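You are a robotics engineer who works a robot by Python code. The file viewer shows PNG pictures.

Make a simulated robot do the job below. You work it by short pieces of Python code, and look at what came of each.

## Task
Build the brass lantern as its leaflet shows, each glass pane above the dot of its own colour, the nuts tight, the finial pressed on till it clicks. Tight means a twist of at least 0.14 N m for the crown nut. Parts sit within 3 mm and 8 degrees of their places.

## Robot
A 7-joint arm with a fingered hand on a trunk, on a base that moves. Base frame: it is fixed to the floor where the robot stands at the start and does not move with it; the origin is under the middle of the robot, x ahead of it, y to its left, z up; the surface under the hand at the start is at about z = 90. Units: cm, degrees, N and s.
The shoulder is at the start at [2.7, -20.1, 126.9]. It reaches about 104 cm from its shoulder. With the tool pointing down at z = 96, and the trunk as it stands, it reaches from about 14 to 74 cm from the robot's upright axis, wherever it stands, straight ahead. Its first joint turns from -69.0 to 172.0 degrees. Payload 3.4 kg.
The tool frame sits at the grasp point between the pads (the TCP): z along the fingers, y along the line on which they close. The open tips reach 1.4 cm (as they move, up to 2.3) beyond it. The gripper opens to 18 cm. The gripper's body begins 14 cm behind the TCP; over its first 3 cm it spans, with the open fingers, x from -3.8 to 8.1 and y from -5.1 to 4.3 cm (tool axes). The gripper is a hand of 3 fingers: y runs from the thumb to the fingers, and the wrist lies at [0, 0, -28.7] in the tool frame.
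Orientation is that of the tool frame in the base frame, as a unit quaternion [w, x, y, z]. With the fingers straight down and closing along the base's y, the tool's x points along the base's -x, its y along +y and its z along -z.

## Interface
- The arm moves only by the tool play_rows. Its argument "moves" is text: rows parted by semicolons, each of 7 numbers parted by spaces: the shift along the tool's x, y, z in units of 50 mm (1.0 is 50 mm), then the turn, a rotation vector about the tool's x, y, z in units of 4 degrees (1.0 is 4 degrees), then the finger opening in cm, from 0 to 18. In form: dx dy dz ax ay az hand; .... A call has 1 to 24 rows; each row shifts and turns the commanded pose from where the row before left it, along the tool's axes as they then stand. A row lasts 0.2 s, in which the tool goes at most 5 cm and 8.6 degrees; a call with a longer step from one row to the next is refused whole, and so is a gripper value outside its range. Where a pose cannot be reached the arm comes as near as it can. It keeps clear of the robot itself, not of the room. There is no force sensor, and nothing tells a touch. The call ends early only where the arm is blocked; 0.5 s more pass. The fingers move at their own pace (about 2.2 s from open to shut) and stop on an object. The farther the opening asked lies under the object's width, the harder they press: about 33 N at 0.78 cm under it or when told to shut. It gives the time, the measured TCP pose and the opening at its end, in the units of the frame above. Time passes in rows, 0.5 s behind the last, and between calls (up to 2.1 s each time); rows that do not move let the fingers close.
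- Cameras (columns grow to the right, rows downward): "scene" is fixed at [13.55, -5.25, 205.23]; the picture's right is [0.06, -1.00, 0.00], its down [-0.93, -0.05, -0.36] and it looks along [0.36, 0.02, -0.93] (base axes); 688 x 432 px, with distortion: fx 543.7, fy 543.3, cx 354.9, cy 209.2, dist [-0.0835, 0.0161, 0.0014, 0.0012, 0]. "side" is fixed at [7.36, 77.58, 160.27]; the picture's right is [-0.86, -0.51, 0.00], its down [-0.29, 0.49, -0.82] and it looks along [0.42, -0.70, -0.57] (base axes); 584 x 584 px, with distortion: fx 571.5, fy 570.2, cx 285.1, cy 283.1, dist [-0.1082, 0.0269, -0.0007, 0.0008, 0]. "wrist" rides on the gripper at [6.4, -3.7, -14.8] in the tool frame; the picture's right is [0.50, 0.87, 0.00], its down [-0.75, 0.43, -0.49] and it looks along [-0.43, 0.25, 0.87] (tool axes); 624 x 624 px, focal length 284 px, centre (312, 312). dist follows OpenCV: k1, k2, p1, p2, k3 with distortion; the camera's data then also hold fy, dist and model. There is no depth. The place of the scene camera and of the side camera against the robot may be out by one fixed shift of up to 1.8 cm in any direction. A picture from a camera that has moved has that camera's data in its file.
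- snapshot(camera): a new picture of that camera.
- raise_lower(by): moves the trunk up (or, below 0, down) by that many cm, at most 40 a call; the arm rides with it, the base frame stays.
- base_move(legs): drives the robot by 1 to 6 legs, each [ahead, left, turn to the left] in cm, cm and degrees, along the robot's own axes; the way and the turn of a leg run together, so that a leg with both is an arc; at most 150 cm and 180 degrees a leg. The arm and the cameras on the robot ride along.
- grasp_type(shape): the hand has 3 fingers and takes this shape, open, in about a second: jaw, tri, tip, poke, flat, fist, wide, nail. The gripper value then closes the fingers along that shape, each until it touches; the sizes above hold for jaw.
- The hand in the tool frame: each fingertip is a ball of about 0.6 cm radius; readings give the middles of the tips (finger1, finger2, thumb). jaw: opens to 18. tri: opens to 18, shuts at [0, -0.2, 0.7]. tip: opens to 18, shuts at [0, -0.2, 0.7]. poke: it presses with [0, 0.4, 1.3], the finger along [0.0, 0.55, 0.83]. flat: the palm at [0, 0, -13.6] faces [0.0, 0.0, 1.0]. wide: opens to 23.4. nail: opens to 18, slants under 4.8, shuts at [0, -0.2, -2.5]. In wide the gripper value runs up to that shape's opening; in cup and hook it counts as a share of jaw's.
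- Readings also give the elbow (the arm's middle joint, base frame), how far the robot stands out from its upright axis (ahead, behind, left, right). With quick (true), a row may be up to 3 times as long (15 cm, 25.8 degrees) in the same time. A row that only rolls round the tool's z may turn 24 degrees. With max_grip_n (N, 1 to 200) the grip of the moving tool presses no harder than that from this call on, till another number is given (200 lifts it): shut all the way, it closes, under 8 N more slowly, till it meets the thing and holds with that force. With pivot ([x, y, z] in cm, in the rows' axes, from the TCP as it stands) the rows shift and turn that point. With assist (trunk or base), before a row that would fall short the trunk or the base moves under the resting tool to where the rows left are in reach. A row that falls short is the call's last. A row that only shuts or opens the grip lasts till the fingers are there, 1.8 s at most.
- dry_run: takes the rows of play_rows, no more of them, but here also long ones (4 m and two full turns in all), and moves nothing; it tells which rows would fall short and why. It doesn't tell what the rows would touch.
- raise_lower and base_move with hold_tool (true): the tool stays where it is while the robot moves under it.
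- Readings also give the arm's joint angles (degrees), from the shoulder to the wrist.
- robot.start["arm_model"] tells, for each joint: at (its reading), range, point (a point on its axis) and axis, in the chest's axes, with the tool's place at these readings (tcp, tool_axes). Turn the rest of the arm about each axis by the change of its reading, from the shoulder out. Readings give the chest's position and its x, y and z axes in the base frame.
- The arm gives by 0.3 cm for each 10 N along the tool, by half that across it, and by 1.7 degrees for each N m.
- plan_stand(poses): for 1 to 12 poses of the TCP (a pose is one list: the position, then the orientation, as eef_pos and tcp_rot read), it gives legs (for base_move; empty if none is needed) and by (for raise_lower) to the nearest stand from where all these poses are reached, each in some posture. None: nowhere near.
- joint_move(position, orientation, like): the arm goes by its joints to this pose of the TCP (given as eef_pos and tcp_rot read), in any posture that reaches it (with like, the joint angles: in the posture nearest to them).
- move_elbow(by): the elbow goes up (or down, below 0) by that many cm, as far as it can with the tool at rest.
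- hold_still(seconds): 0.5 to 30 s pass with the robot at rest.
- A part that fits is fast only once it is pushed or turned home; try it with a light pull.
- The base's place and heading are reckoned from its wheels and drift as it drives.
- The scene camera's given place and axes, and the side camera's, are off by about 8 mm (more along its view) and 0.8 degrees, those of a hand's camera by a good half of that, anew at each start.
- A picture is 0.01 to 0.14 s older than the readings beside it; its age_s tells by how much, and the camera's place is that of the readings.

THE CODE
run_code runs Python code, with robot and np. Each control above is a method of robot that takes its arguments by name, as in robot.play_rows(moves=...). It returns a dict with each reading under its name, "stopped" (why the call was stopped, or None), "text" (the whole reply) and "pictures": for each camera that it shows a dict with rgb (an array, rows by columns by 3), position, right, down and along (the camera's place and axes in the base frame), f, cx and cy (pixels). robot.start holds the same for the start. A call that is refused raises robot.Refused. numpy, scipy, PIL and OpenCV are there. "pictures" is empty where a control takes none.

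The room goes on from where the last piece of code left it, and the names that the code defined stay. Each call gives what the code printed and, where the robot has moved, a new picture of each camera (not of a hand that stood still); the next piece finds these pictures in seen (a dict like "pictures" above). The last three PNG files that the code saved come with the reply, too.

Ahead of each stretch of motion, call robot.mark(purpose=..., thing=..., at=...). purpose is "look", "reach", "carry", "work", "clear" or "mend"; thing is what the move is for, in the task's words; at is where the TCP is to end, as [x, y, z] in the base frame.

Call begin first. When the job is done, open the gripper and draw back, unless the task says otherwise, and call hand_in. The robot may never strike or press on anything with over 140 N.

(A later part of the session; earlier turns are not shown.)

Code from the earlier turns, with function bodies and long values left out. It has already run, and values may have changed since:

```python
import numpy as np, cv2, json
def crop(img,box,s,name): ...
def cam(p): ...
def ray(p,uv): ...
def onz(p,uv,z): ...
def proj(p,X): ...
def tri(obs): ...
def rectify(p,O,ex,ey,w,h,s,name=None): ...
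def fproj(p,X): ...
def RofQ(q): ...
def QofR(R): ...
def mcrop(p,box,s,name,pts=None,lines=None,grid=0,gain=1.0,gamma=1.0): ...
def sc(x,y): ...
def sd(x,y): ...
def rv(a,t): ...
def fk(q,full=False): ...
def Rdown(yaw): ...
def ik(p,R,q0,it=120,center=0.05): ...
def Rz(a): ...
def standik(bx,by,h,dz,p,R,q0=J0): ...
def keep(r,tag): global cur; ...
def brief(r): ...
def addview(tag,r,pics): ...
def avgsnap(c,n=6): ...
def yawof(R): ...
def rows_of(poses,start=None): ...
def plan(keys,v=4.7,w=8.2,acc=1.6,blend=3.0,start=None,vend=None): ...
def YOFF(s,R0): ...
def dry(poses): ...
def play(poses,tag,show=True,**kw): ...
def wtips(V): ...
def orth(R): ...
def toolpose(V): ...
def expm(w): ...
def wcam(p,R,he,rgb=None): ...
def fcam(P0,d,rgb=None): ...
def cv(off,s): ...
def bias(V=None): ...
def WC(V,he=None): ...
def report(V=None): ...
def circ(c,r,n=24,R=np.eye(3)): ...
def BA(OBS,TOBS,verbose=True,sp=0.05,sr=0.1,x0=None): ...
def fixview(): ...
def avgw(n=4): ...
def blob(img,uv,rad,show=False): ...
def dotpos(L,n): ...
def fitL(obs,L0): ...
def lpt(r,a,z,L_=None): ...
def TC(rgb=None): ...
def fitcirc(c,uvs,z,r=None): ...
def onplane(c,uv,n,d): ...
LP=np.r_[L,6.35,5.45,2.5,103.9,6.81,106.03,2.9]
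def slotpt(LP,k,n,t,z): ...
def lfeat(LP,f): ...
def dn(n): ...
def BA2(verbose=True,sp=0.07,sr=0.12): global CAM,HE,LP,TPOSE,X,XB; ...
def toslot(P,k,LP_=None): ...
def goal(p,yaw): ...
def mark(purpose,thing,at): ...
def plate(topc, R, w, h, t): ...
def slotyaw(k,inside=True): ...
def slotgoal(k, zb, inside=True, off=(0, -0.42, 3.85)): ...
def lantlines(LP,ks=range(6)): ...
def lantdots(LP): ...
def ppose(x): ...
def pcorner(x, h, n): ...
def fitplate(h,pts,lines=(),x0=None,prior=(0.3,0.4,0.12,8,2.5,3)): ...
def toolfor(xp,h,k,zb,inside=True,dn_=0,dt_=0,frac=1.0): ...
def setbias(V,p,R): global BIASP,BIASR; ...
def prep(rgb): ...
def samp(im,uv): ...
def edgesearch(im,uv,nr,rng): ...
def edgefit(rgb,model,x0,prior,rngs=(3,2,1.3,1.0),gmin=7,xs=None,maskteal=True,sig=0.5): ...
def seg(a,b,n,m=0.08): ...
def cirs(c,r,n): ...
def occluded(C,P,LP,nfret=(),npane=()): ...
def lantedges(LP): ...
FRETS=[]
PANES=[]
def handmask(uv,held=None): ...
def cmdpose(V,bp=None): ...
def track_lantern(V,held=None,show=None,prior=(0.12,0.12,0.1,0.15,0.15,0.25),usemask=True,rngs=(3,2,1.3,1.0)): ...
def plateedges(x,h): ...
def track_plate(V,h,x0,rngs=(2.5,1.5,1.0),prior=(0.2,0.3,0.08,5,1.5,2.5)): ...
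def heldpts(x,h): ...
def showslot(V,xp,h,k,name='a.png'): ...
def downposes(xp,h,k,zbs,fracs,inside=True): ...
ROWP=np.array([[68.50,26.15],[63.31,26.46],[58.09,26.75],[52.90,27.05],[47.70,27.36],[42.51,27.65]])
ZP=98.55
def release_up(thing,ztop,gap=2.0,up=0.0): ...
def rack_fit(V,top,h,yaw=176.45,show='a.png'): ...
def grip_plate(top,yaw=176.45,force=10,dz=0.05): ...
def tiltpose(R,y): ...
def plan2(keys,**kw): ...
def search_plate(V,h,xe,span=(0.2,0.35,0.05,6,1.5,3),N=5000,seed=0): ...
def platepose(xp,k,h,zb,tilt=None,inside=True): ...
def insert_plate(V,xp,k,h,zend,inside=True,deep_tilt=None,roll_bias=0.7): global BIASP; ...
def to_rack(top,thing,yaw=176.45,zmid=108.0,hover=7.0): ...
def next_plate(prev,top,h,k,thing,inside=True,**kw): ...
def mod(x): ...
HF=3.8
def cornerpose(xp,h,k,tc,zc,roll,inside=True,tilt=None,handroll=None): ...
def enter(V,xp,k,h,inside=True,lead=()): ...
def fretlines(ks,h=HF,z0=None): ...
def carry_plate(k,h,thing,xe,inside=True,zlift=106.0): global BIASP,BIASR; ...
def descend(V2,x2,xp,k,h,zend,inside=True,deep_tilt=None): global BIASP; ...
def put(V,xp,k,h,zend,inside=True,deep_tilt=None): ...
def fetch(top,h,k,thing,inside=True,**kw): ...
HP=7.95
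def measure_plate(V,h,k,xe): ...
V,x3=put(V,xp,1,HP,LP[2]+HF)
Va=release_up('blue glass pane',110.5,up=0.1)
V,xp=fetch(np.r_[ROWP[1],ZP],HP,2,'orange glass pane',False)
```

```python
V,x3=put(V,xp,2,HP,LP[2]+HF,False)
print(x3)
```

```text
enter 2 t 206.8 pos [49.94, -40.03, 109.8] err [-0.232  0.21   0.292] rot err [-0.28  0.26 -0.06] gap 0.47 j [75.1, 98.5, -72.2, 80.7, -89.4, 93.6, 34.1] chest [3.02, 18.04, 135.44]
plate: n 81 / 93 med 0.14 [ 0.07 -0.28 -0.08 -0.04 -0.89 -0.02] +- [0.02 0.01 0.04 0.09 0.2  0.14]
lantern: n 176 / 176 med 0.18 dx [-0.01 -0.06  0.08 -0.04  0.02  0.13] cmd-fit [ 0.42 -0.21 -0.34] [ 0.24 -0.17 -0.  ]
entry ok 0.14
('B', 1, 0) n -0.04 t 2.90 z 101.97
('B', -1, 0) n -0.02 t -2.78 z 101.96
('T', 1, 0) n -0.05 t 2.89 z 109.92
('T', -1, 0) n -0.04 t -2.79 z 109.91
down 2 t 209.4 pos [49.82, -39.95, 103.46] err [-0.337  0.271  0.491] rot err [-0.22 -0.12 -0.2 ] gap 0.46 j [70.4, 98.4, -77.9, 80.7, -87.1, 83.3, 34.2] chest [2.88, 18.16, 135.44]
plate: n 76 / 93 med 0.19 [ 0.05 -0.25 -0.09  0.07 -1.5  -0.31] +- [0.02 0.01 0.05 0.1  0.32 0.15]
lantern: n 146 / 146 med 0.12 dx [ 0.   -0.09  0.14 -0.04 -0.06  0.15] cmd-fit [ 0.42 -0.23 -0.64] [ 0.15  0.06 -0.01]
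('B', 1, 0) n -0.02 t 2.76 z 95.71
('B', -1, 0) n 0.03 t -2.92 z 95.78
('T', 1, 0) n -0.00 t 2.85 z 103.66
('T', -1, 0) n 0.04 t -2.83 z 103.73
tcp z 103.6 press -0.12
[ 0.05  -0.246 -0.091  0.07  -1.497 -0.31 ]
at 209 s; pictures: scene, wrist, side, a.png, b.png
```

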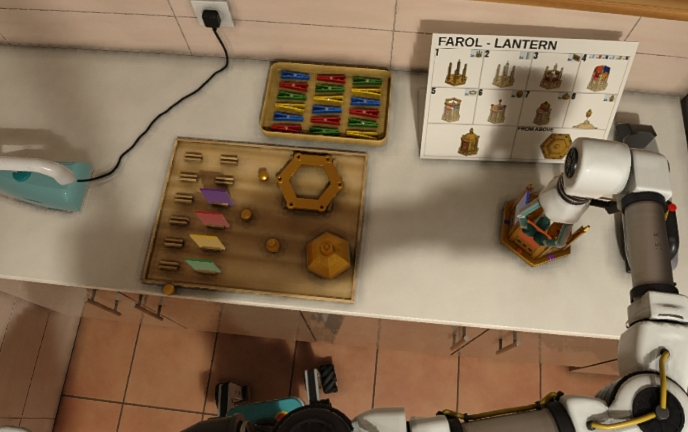

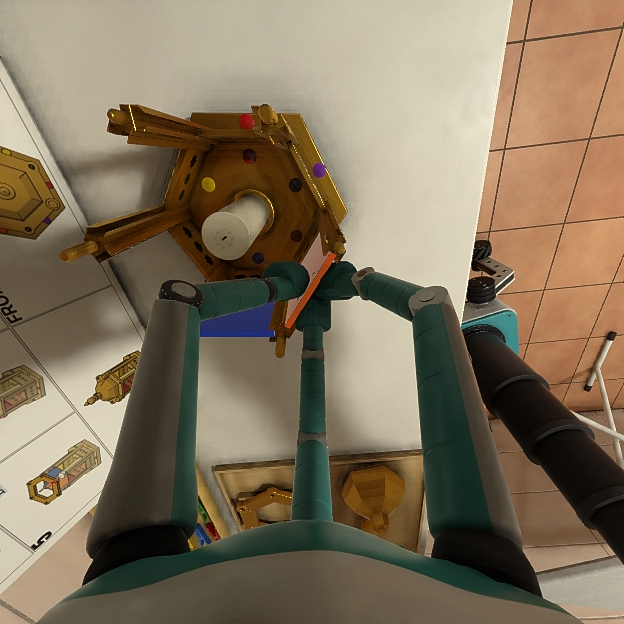

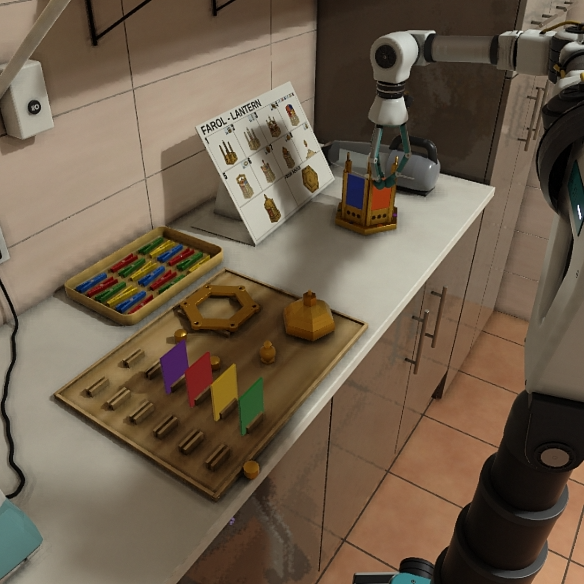

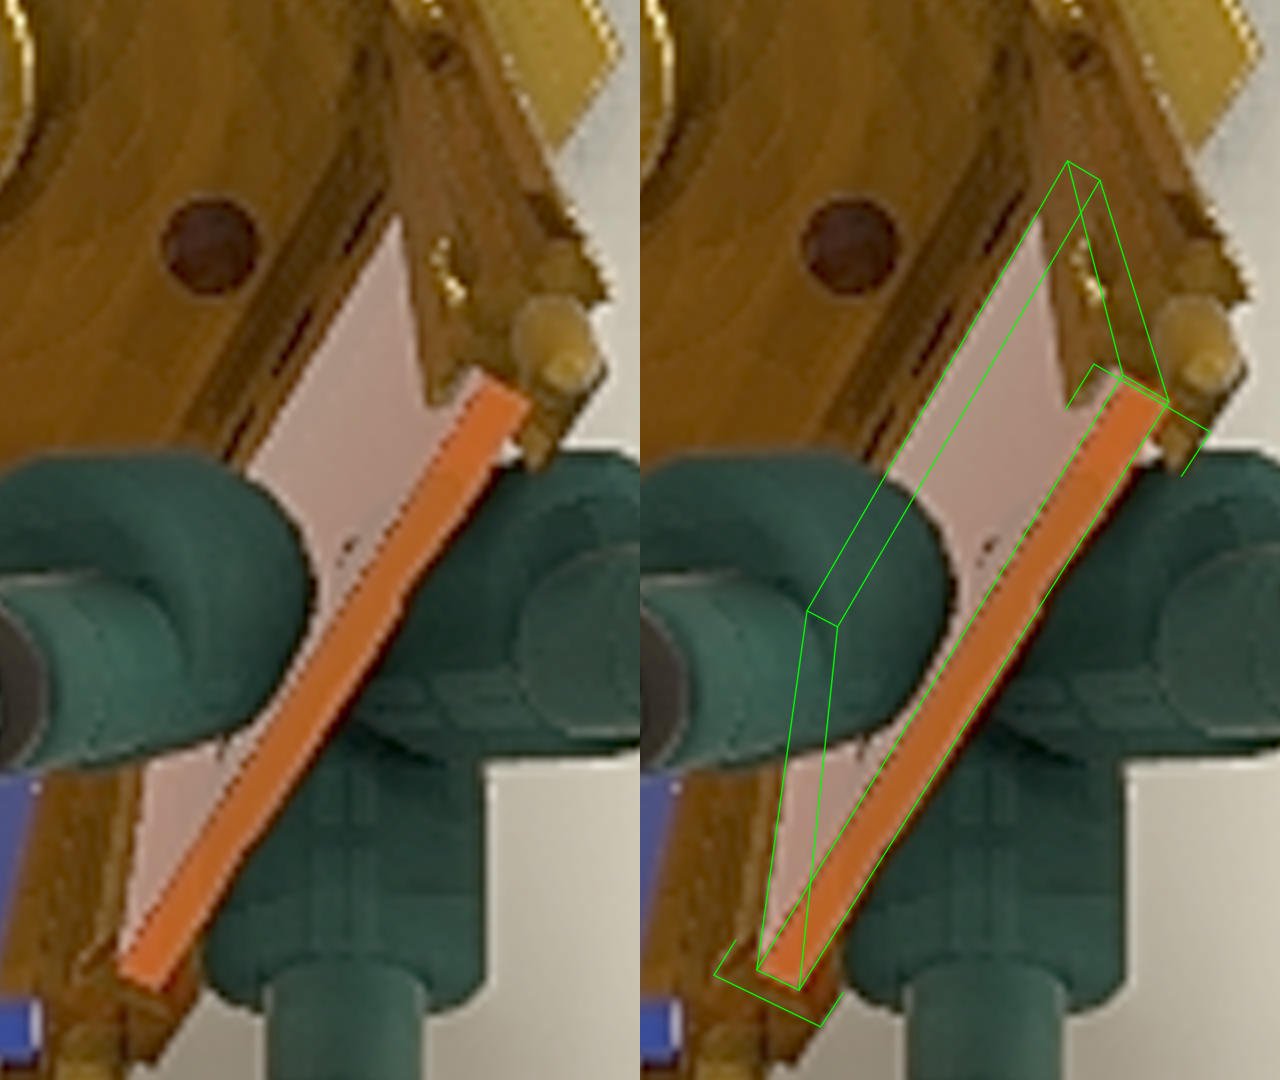

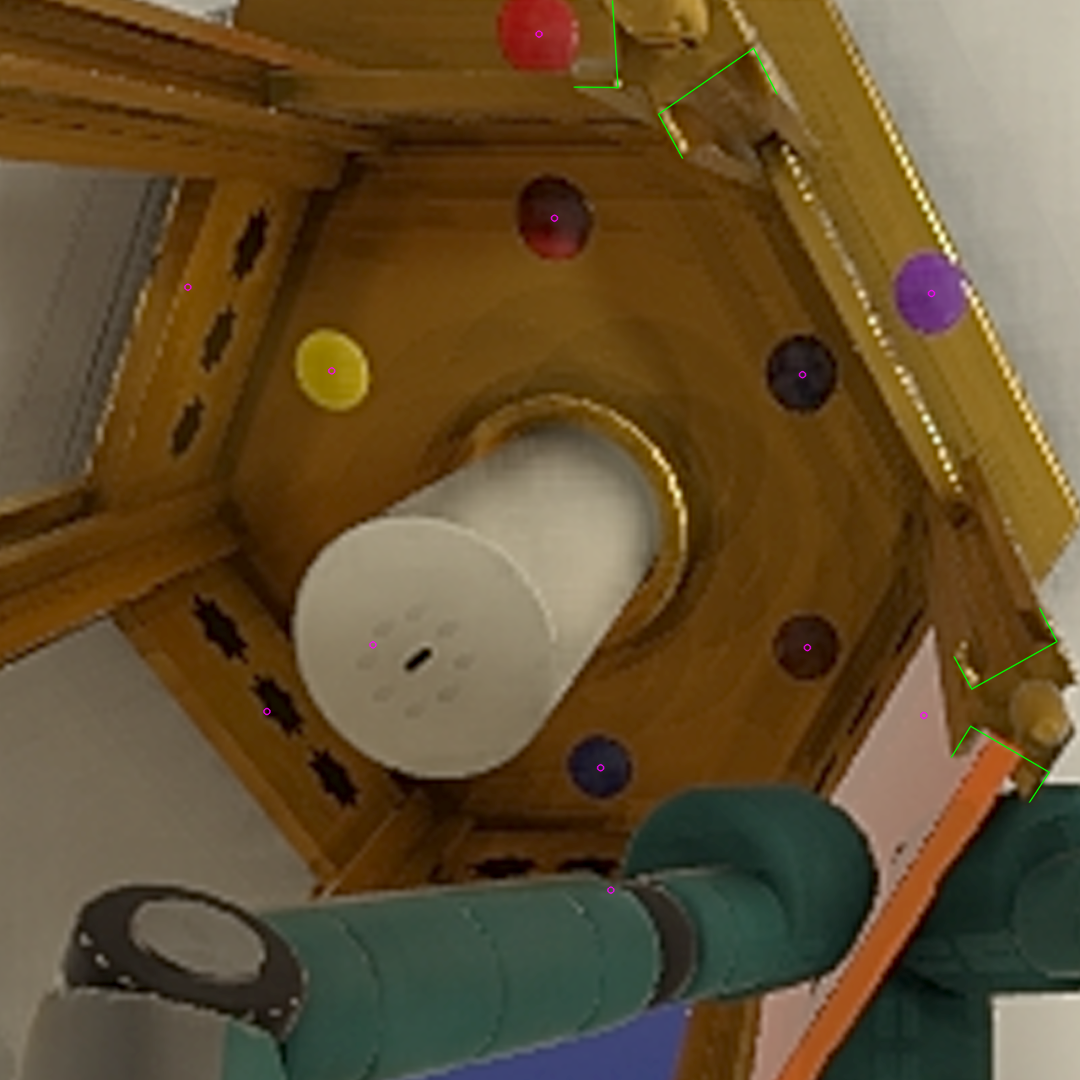

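```python
PANES.append(2)
Va=release_up('orange glass pane',110.5,up=0.1)
V,xp=fetch(np.r_[ROWP[2],ZP],HP,3,'purple glass pane',False)
print(xp)
```

```text
clear orange glass pane t 212.2 pos [49.79, -40.07, 110.42] err [-0.367  0.151  0.28 ] rot err [-0.26  0.24 -0.05] gap 2.09 j [72.6, 98.6, -69.3, 80.5, -89.1, 94.1, 34.0] chest [3.14, 17.95, 135.29]
17 rows; dry: every row is in reach
fingertips at the last pose, as now bent (base frame): [[57.0, 25.4, 104.8], [57.1, 28.3, 104.8], [59.6, 26.7, 104.8]]
pre purple glass pane t 216.1 pos [57.94, 26.74, 105.45] err [-0.111  0.248  0.15 ] rot err [-0.24  0.25 -0.09] gap 3.31 j [80.5, 25.4, -76.5, 81.7, -100.1, 98.1, 69.7] chest [3.27, 18.5, 135.46]
rack: n 40 med 0.23 shift (tool) [-0.09  0.06 -0.   -0.   -0.   -0.09]
[58.033 26.846 98.555]
grip t 219.2 pos [57.84, 26.84, 98.42] err [-0.182  0.3    0.068] rot err [-0.15  0.33 -0.16] gap 0.36 j [75.4, 25.3, -79.0, 80.6, -104.0, 92.4, 68.9] chest [3.27, 18.48, 135.46]
tips [[0.49, 0.37, 0.73], [-0.4, 0.42, 0.66], [-0.04, -0.81, 0.67]]
22 rows; dry: every row is in reach
fingertips at the last pose, as now bent (base frame): [[48.5, -46.2, 112.1], [48.2, -45.4, 112.0], [49.5, -45.4, 112.0]]
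over slot 3 t 224.9 pos [48.75, -45.55, 112.76] err [-0.202  0.348  0.314] rot err [ 0.    0.07 -0.3 ] gap 0.41 j [74.4, 100.8, -67.2, 76.3, -92.4, 95.8, -32.2] chest [3.19, 17.83, 135.06]
search 0.86 [ 0.12 -0.18 -0.04  1.16  0.56  0.05]
plate: n 82 / 93 med 0.14 [ 0.09 -0.22 -0.09  1.15  0.5  -0.05] +- [0.02 0.01 0.04 0.09 0.17 0.13]
lantern: n 183 / 186 med 0.18 dx [ 0.01  0.03  0.01  0.06 -0.03  0.08] cmd-fit [ 0.3  -0.32 -0.29] [-0.02  0.09  0.21]
('B', 1, 0) n -0.24 t 3.02 z 105.10
('B', -1, 0) n -0.28 t -2.65 z 104.70
('T', 1, 0) n -0.11 t 2.46 z 113.03
('T', -1, 0) n -0.15 t -3.20 z 112.63
[ 0.088 -0.224 -0.09   1.148  0.498 -0.048]
at 225 s; pictures: scene, wrist, side, c.png, a.png, b.png
```

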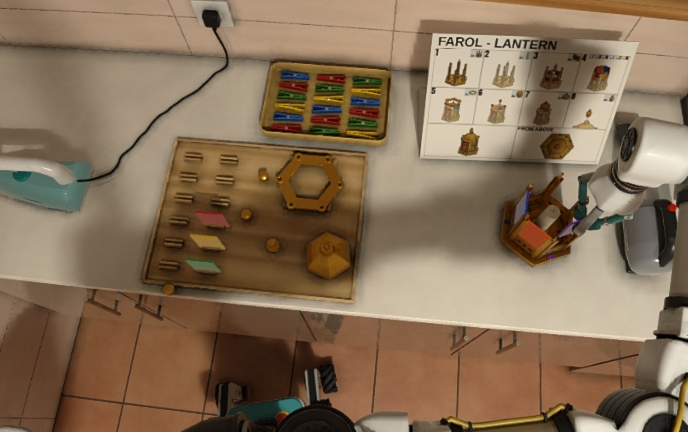

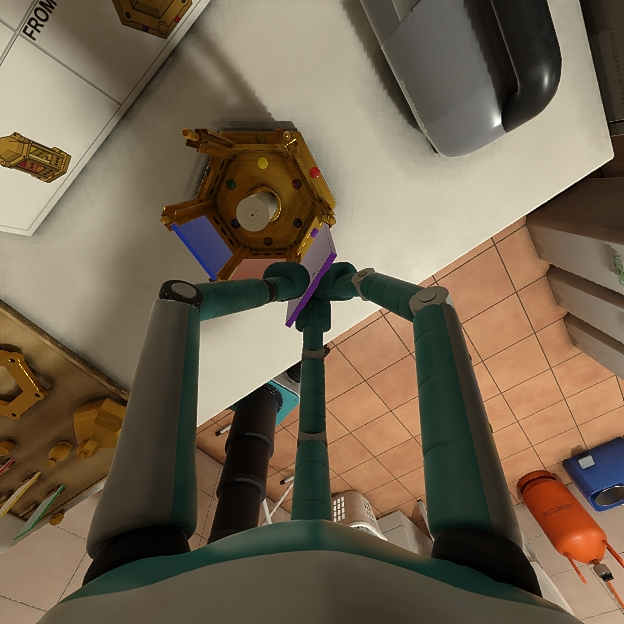

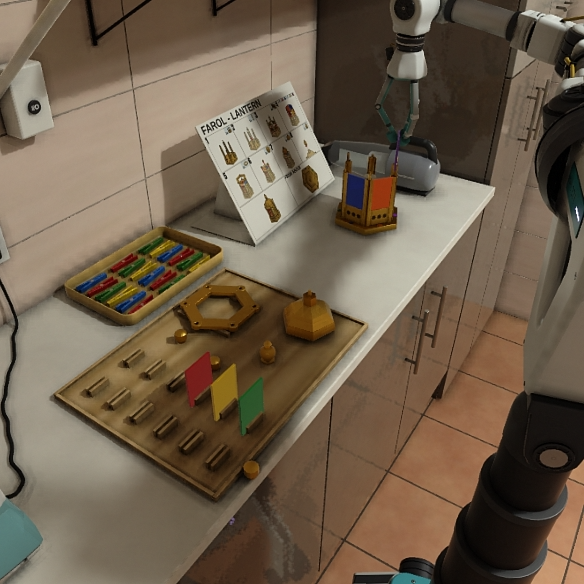

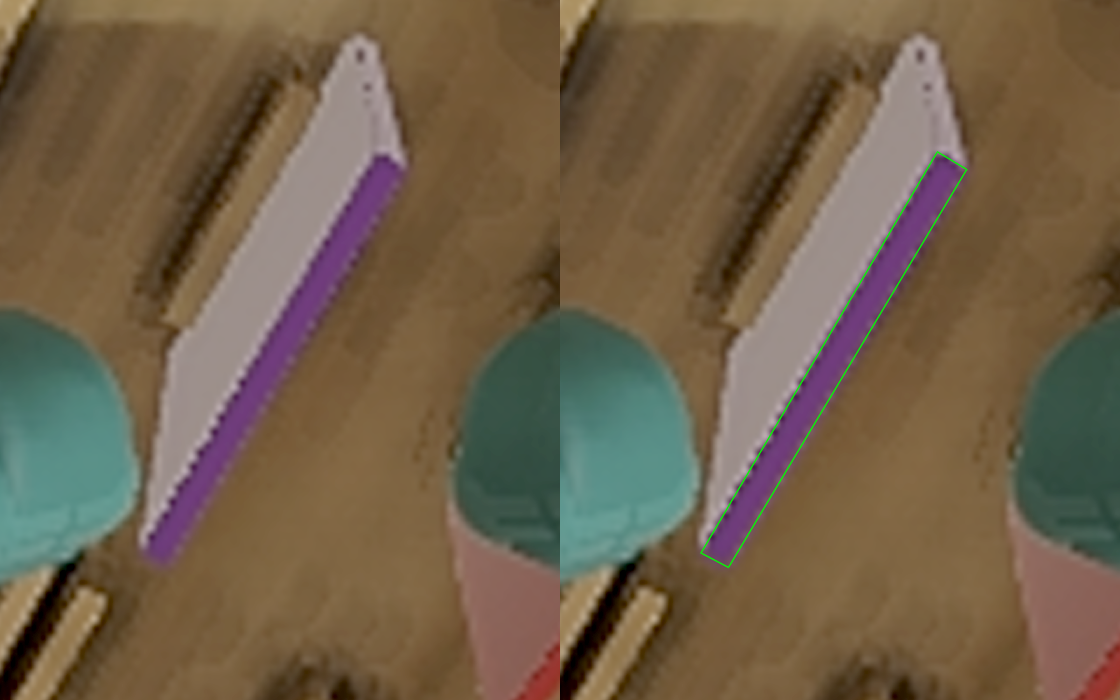

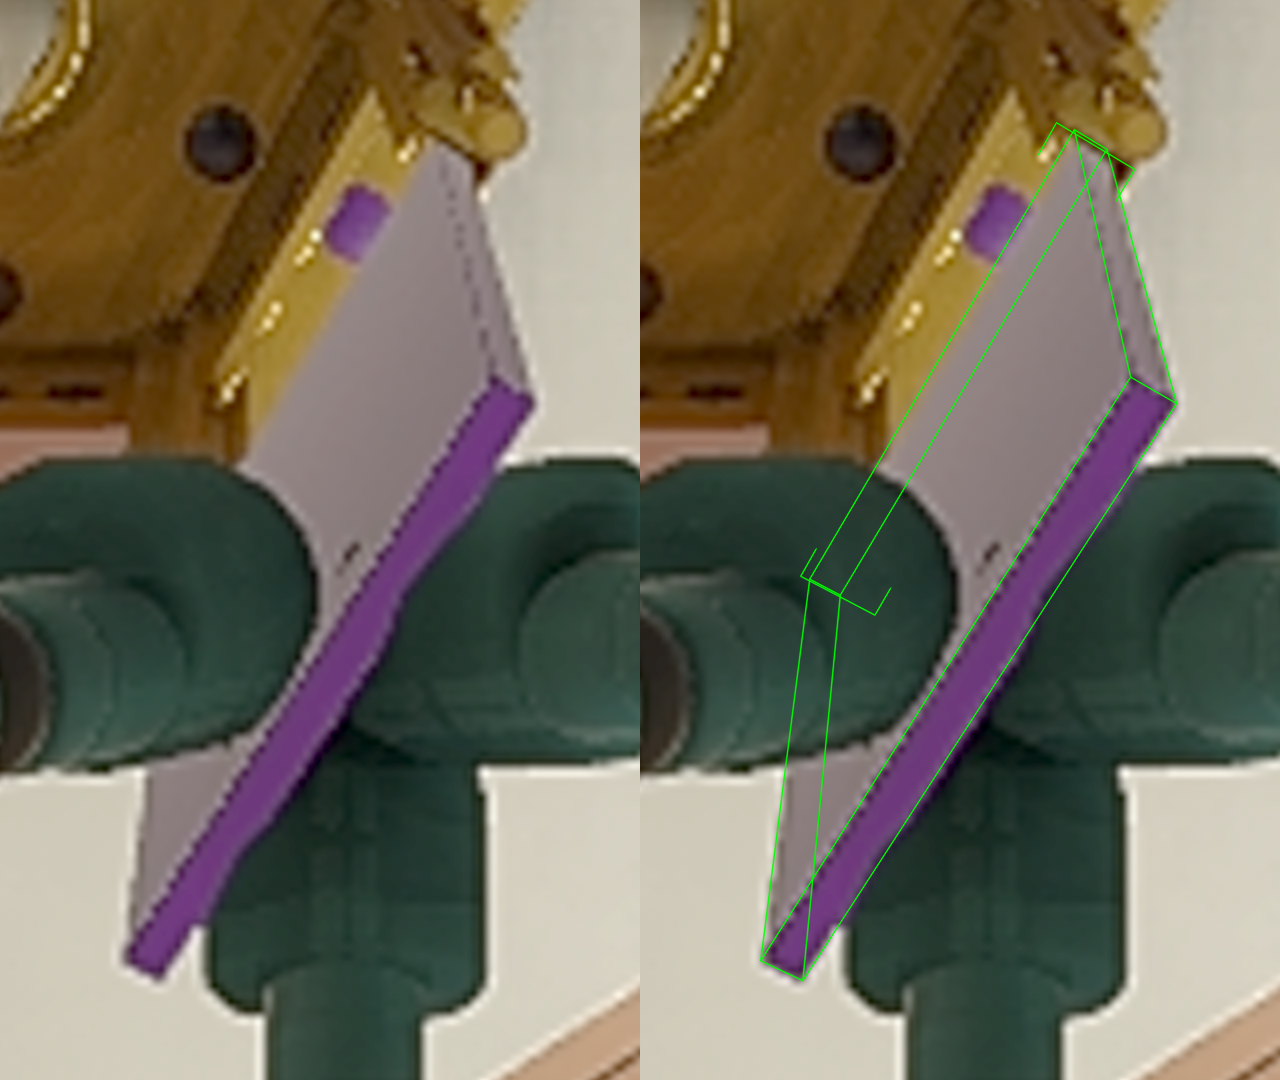

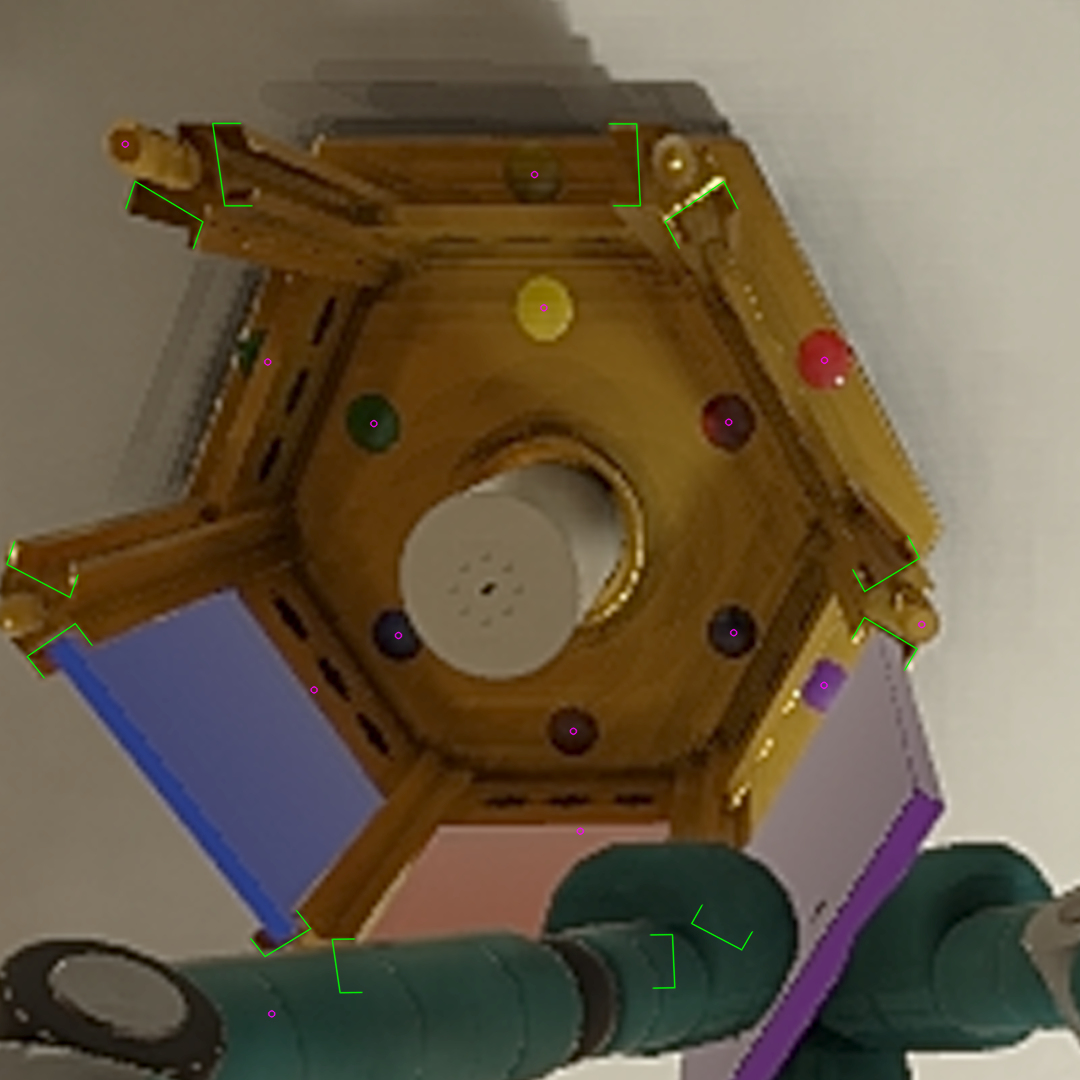

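```python
V,x3=put(V,xp,3,HP,LP[2]+HF,False)
print(x3)
```

```text
enter 3 t 227.7 pos [48.72, -45.93, 109.87] err [-0.23   0.359  0.191] rot err [-0.15  0.12 -0.1 ] gap 0.41 j [78.9, 98.7, -75.1, 70.9, -90.3, 95.1, -36.1] chest [3.06, 17.96, 135.39]
plate: n 82 / 93 med 0.15 [ 0.11 -0.22 -0.1   1.21 -0.18 -0.17] +- [0.02 0.01 0.04 0.1  0.2  0.14]
lantern: n 176 / 176 med 0.17 dx [ 0.1  -0.02  0.05  0.02 -0.11 -0.03] cmd-fit [ 0.29 -0.28 -0.35] [-0.04  0.01  0.02]
entry ok -0.06
('B', 1, 0) n -0.01 t 2.79 z 102.13
('B', -1, 0) n 0.02 t -2.89 z 102.21
('T', 1, 0) n -0.01 t 2.90 z 110.08
('T', -1, 0) n 0.02 t -2.78 z 110.16
down 3 t 230.2 pos [48.77, -45.97, 103.57] err [-0.18   0.311  0.43 ] rot err [-0.18 -0.1   0.03] gap 0.44 j [74.1, 98.6, -81.6, 71.4, -86.5, 84.5, -35.7] chest [3.02, 18.01, 135.4]
plate: n 71 / 93 med 0.23 [ 0.1  -0.2  -0.14  1.32 -0.45 -0.21] +- [0.02 0.01 0.05 0.1  0.18 0.17]
lantern: n 153 / 153 med 0.25 dx [ 0.13  0.04  0.02  0.07 -0.04  0.1 ] cmd-fit [ 0.23 -0.33 -0.42] [ 0.14 -0.06 -0.11]
('B', 1, 0) n -0.06 t 2.78 z 95.72
('B', -1, 0) n -0.02 t -2.90 z 95.78
('T', 1, 0) n -0.07 t 2.86 z 103.67
('T', -1, 0) n -0.03 t -2.82 z 103.73
tcp z 103.56 press -0.1
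[ 0.102 -0.203 -0.144  1.325 -0.454 -0.214]
at 230 s; pictures: scene, wrist, side, a.png, b.png
```

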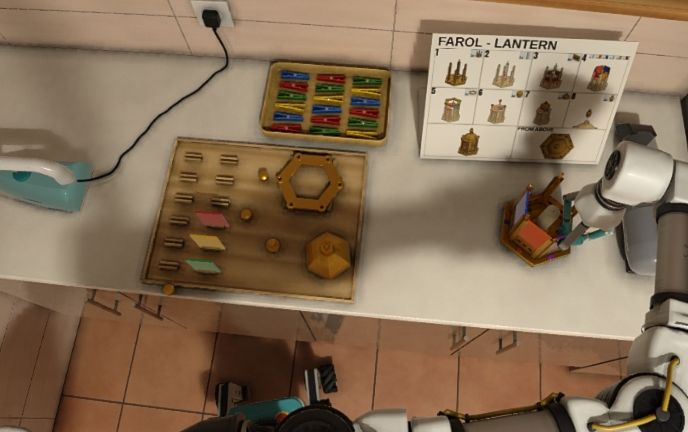

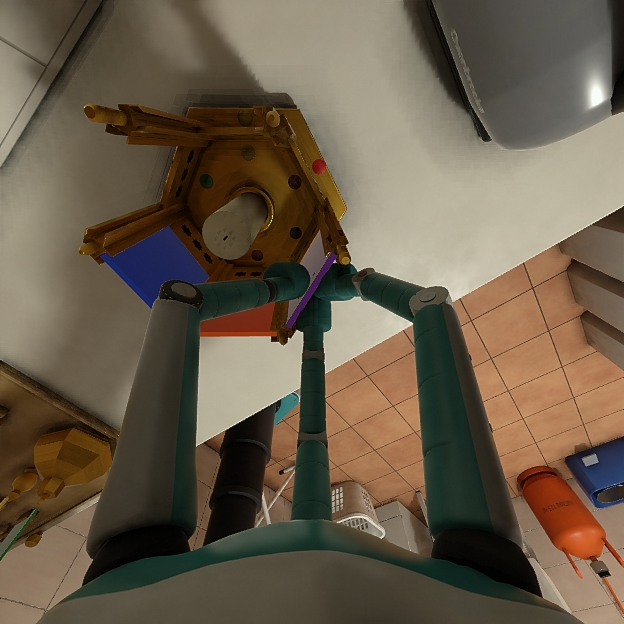

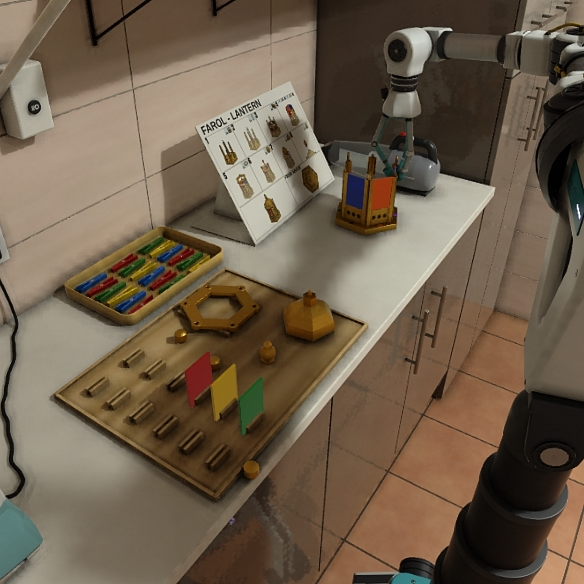

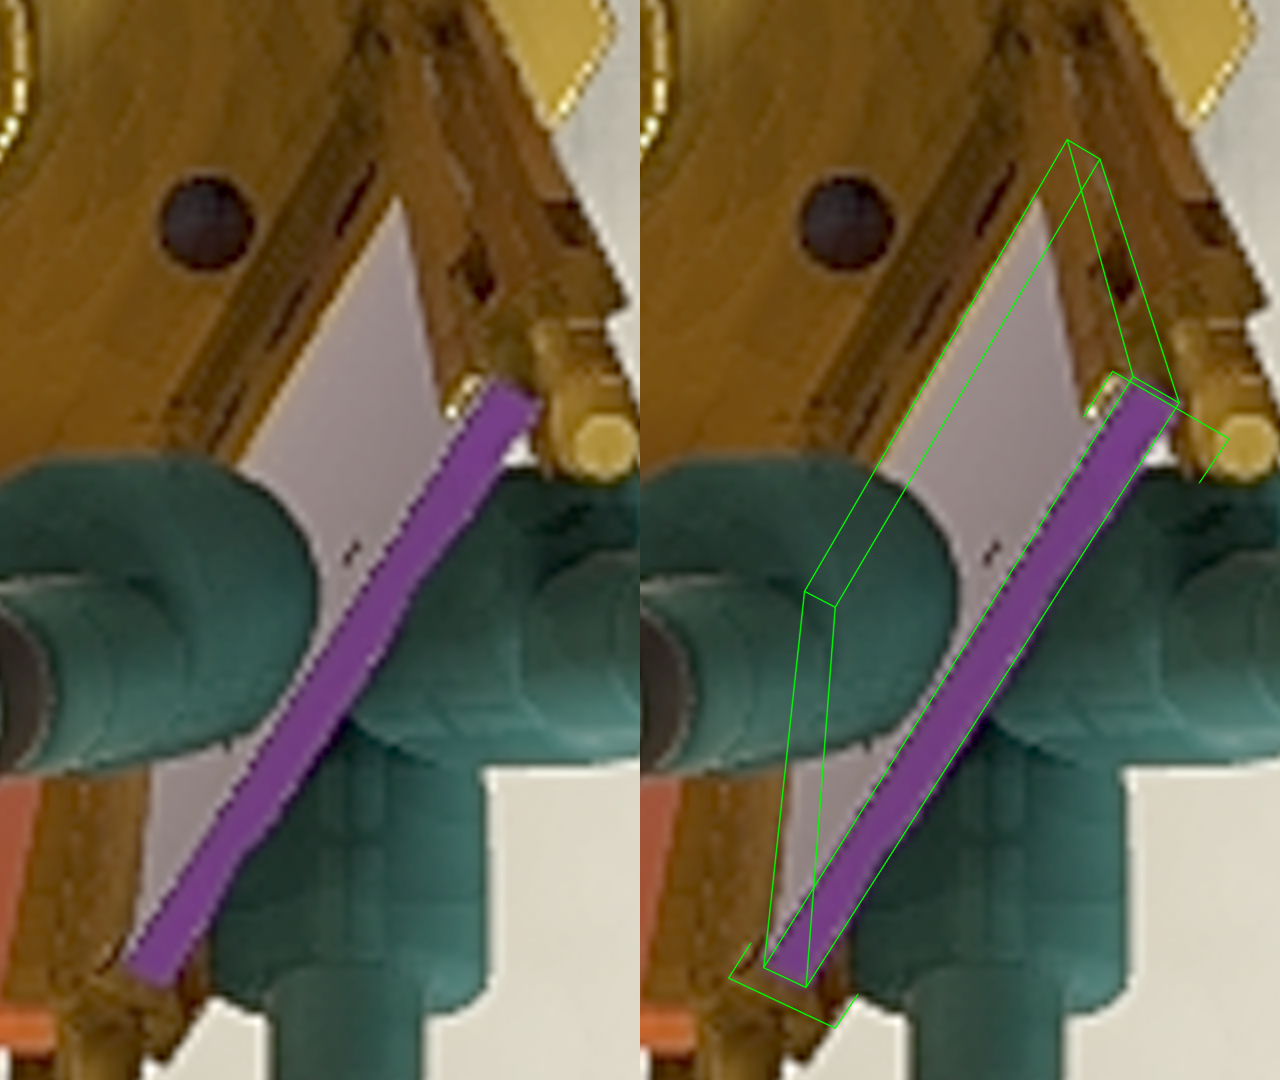

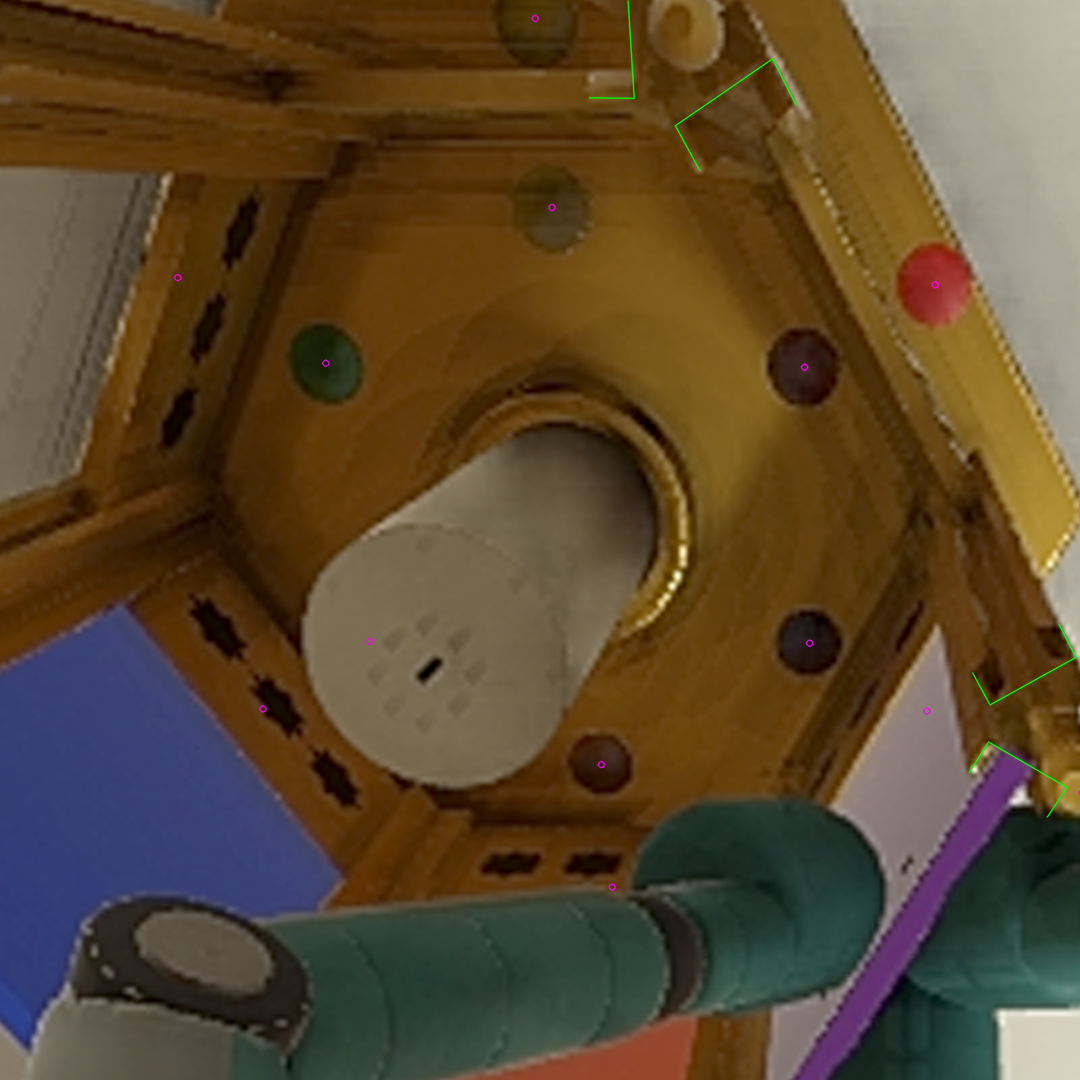

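```python
PANES.append(3)
Va=release_up('purple glass pane',110.5,up=0.1)
V,xp=fetch(np.r_[ROWP[3],ZP],HP,4,'red glass pane',True)
print(xp)
```

```text
clear purple glass pane t 233.0 pos [48.72, -45.89, 110.45] err [-0.23   0.391  0.31 ] rot err [-0.05  0.09  0.02] gap 2.24 j [76.2, 98.8, -72.1, 71.4, -90.4, 95.4, -35.7] chest [3.05, 17.98, 135.39]
18 rows; dry: every row is in reach
fingertips at the last pose, as now bent (base frame): [[51.8, 25.6, 104.7], [51.9, 28.6, 104.7], [54.3, 27.0, 104.7]]
pre red glass pane t 237.1 pos [52.75, 27.04, 105.59] err [-0.111  0.248  0.29 ] rot err [-0.17 -0.16 -0.  ] gap 3.4 j [81.3, 26.9, -79.0, 91.5, -98.3, 97.3, 78.4] chest [3.25, 18.58, 135.57]
rack: n 40 med 0.10 shift (tool) [ 0.02  0.13 -0.   -0.   -0.    0.19]
[52.771 27.035 98.552]
grip t 240.2 pos [52.7, 27.12, 98.56] err [-0.096  0.335  0.209] rot err [-0.17 -0.16 -0.  ] gap 0.01 j [76.0, 26.8, -81.9, 90.5, -103.1, 91.9, 77.6] chest [3.26, 18.54, 135.57]
tips [[0.53, 0.48, 0.65], [-0.45, 0.45, 0.67], [0.06, -0.58, 0.72]]
23 rows; dry: every row is in reach
fingertips at the last pose, as now bent (base frame): [[53.6, -49.0, 112.0], [54.5, -49.2, 111.9], [53.9, -50.2, 111.9]]
over slot 4 t 246.0 pos [54.15, -49.58, 112.53] err [-0.153  0.312  0.084] rot err [-0.36  0.13 -0.1 ] gap 0.01 j [76.5, 85.3, -60.4, 48.8, -102.9, 104.2, 73.6] chest [3.19, 17.99, 135.65]
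search 0.89 [ 0.21 -0.1  -0.08 -0.12 -0.99  1.11]
plate: n 78 / 93 med 0.14 [ 0.11 -0.15 -0.08 -0.05 -0.88 -0.39] +- [0.03 0.01 0.04 0.09 0.24 0.15]
lantern: n 73 / 74 med 0.13 dx [-0.07  0.02 -0.03  0.    0.03  0.08] cmd-fit [ 0.39 -0.32 -0.25] [ 0.39  0.05 -0.08]
('B', 1, 0) n -0.12 t -2.82 z 104.96
('B', -1, 0) n -0.14 t 2.86 z 104.71
('T', 1, 0) n -0.12 t -2.47 z 112.90
('T', -1, 0) n -0.14 t 3.20 z 112.66
[ 0.112 -0.147 -0.082 -0.05  -0.878 -0.389]
at 246 s; pictures: scene, wrist, side, c.png, a.png, b.png
```

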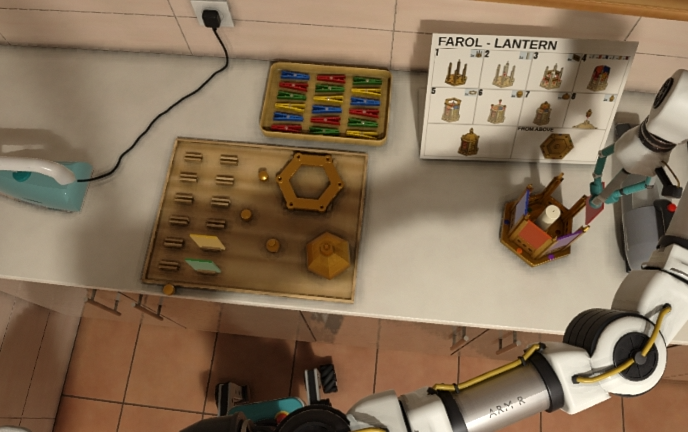

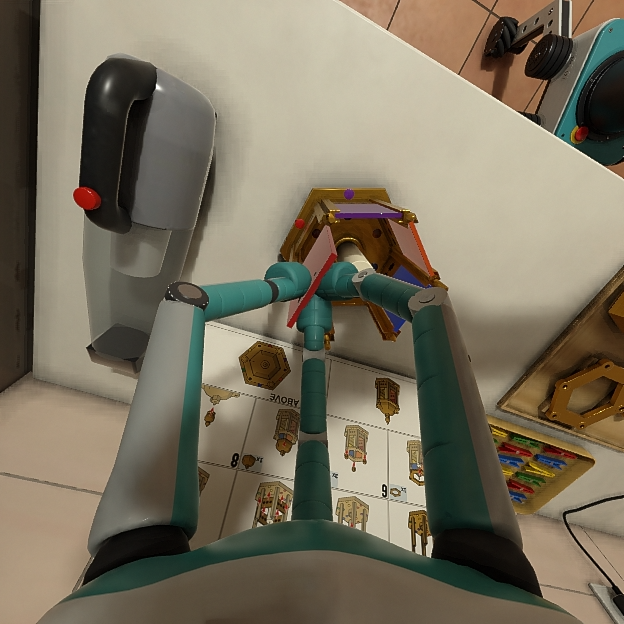

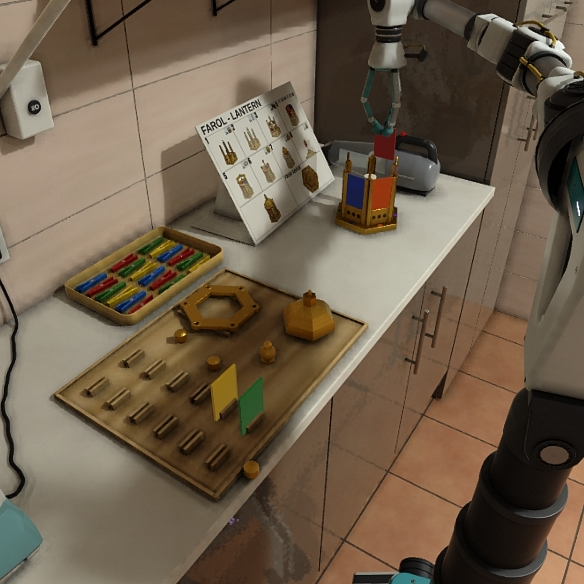

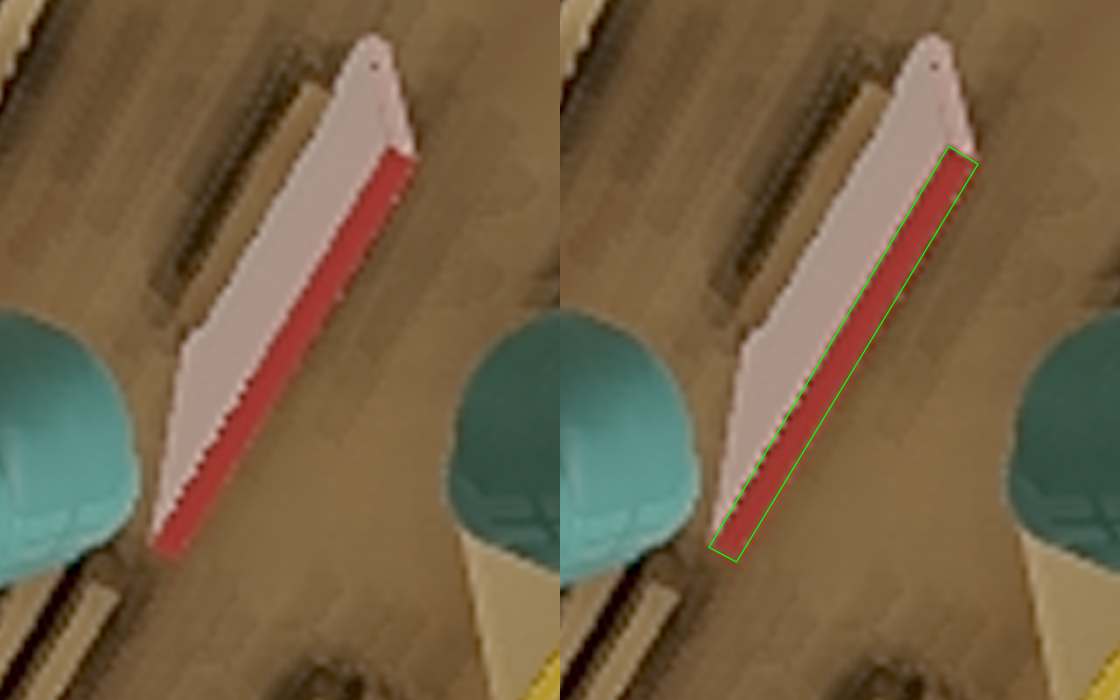

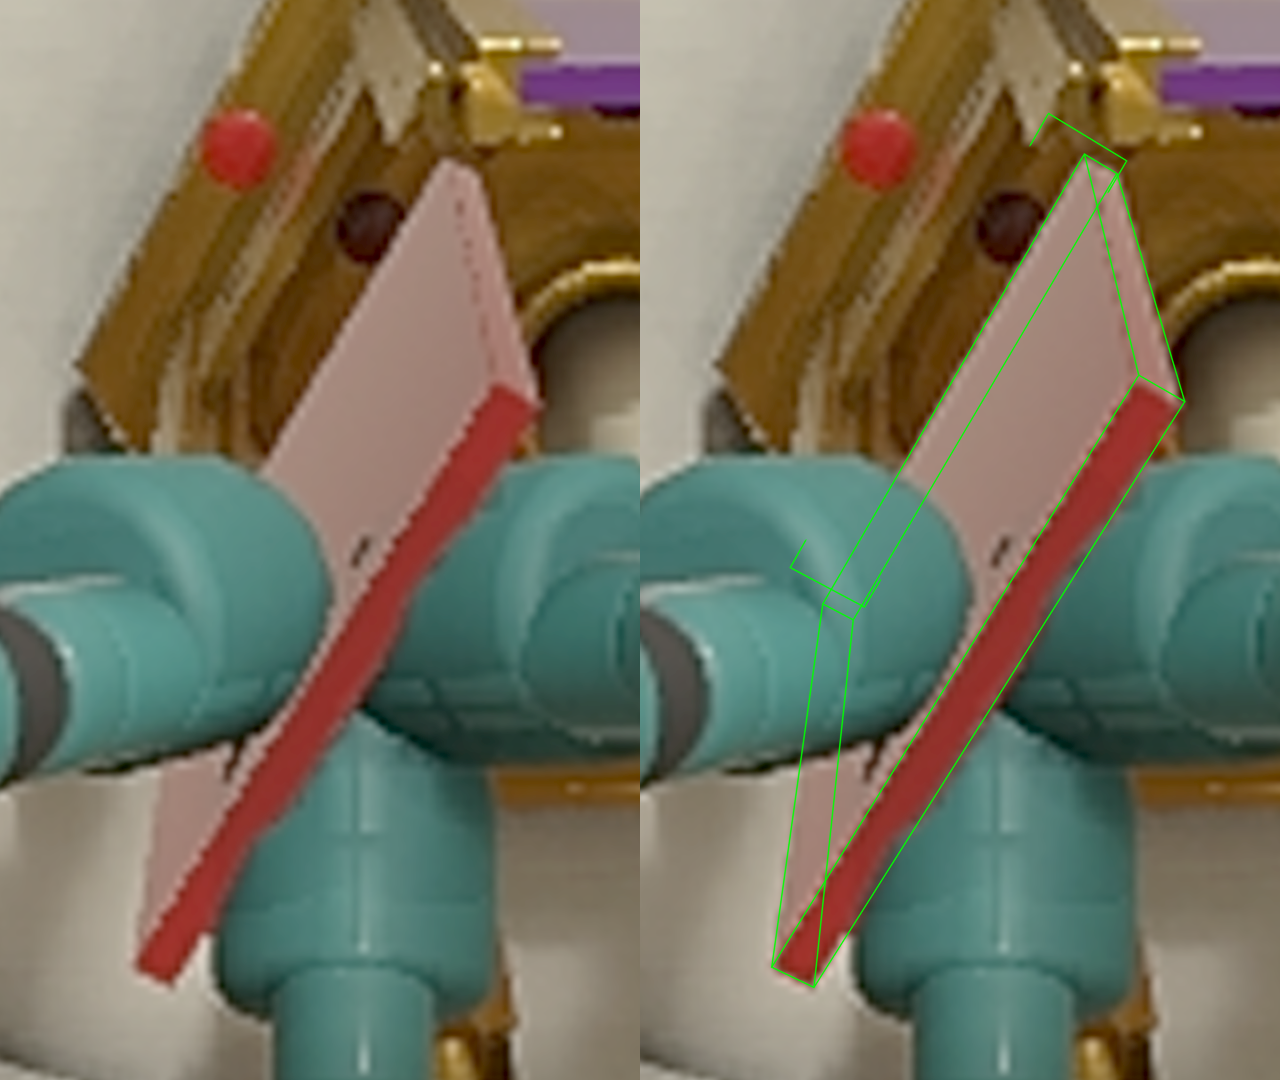

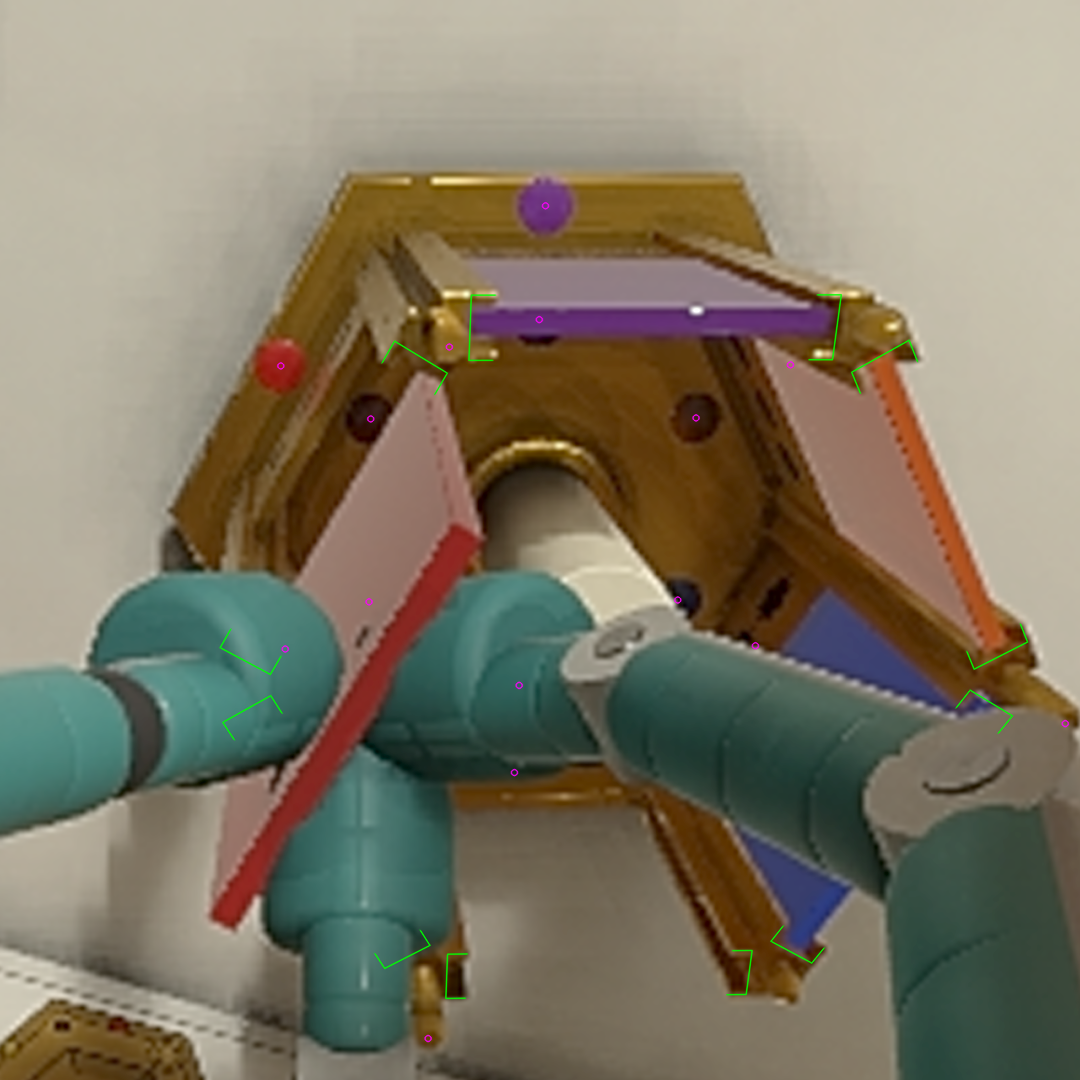

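```python
V,x3=put(V,xp,4,HP,LP[2]+HF,True)
print(x3)
```

```text
enter 4 t 248.8 pos [53.73, -49.52, 109.84] err [-0.193  0.44   0.12 ] rot err [ 0.07  0.17 -0.19] gap 0.01 j [70.4, 88.9, -62.5, 52.9, -95.3, 96.9, 75.9] chest [3.17, 17.98, 135.65]
plate: n 82 / 93 med 0.14 [ 0.05 -0.13 -0.04  0.6  -0.07 -0.63] +- [0.02 0.01 0.04 0.09 0.19 0.15]
lantern: n 62 / 63 med 0.16 dx [ 0.05  0.07 -0.01  0.03 -0.04  0.1 ] cmd-fit [ 0.32 -0.38 -0.21] [-0.07 -0.19  0.14]
entry ok 0.04
('B', 1, 0) n -0.04 t -2.88 z 102.07
('B', -1, 0) n -0.04 t 2.80 z 101.96
('T', 1, 0) n -0.07 t -2.73 z 110.02
('T', -1, 0) n -0.08 t 2.95 z 109.91
down 4 t 251.0 pos [53.61, -49.73, 103.53] err [-0.232  0.254  0.321] rot err [-0.15 -0.3  -0.07] gap 0.14 j [62.6, 89.8, -67.6, 53.7, -86.8, 86.0, 76.1] chest [3.22, 17.99, 135.71]
plate: n 74 / 93 med 0.20 [ 0.05 -0.22 -0.12 -0.16  1.45 -1.  ] +- [0.02 0.01 0.07 0.1  0.26 0.16]
lantern: n 53 / 54 med 0.18 dx [-0.02  0.08  0.05  0.02 -0.    0.08] cmd-fit [ 0.41 -0.38 -0.47] [-0.    0.16  0.07]
('B', 1, 0) n -0.03 t -3.14 z 95.94
('B', -1, 0) n -0.07 t 2.54 z 95.76
('T', 1, 0) n 0.09 t -2.88 z 103.89
('T', -1, 0) n 0.05 t 2.80 z 103.70
tcp z 103.68 press -0.18
[ 0.046 -0.223 -0.116 -0.157  1.446 -1.   ]
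at 251 s; pictures: scene, wrist, side, a.png, b.png
```

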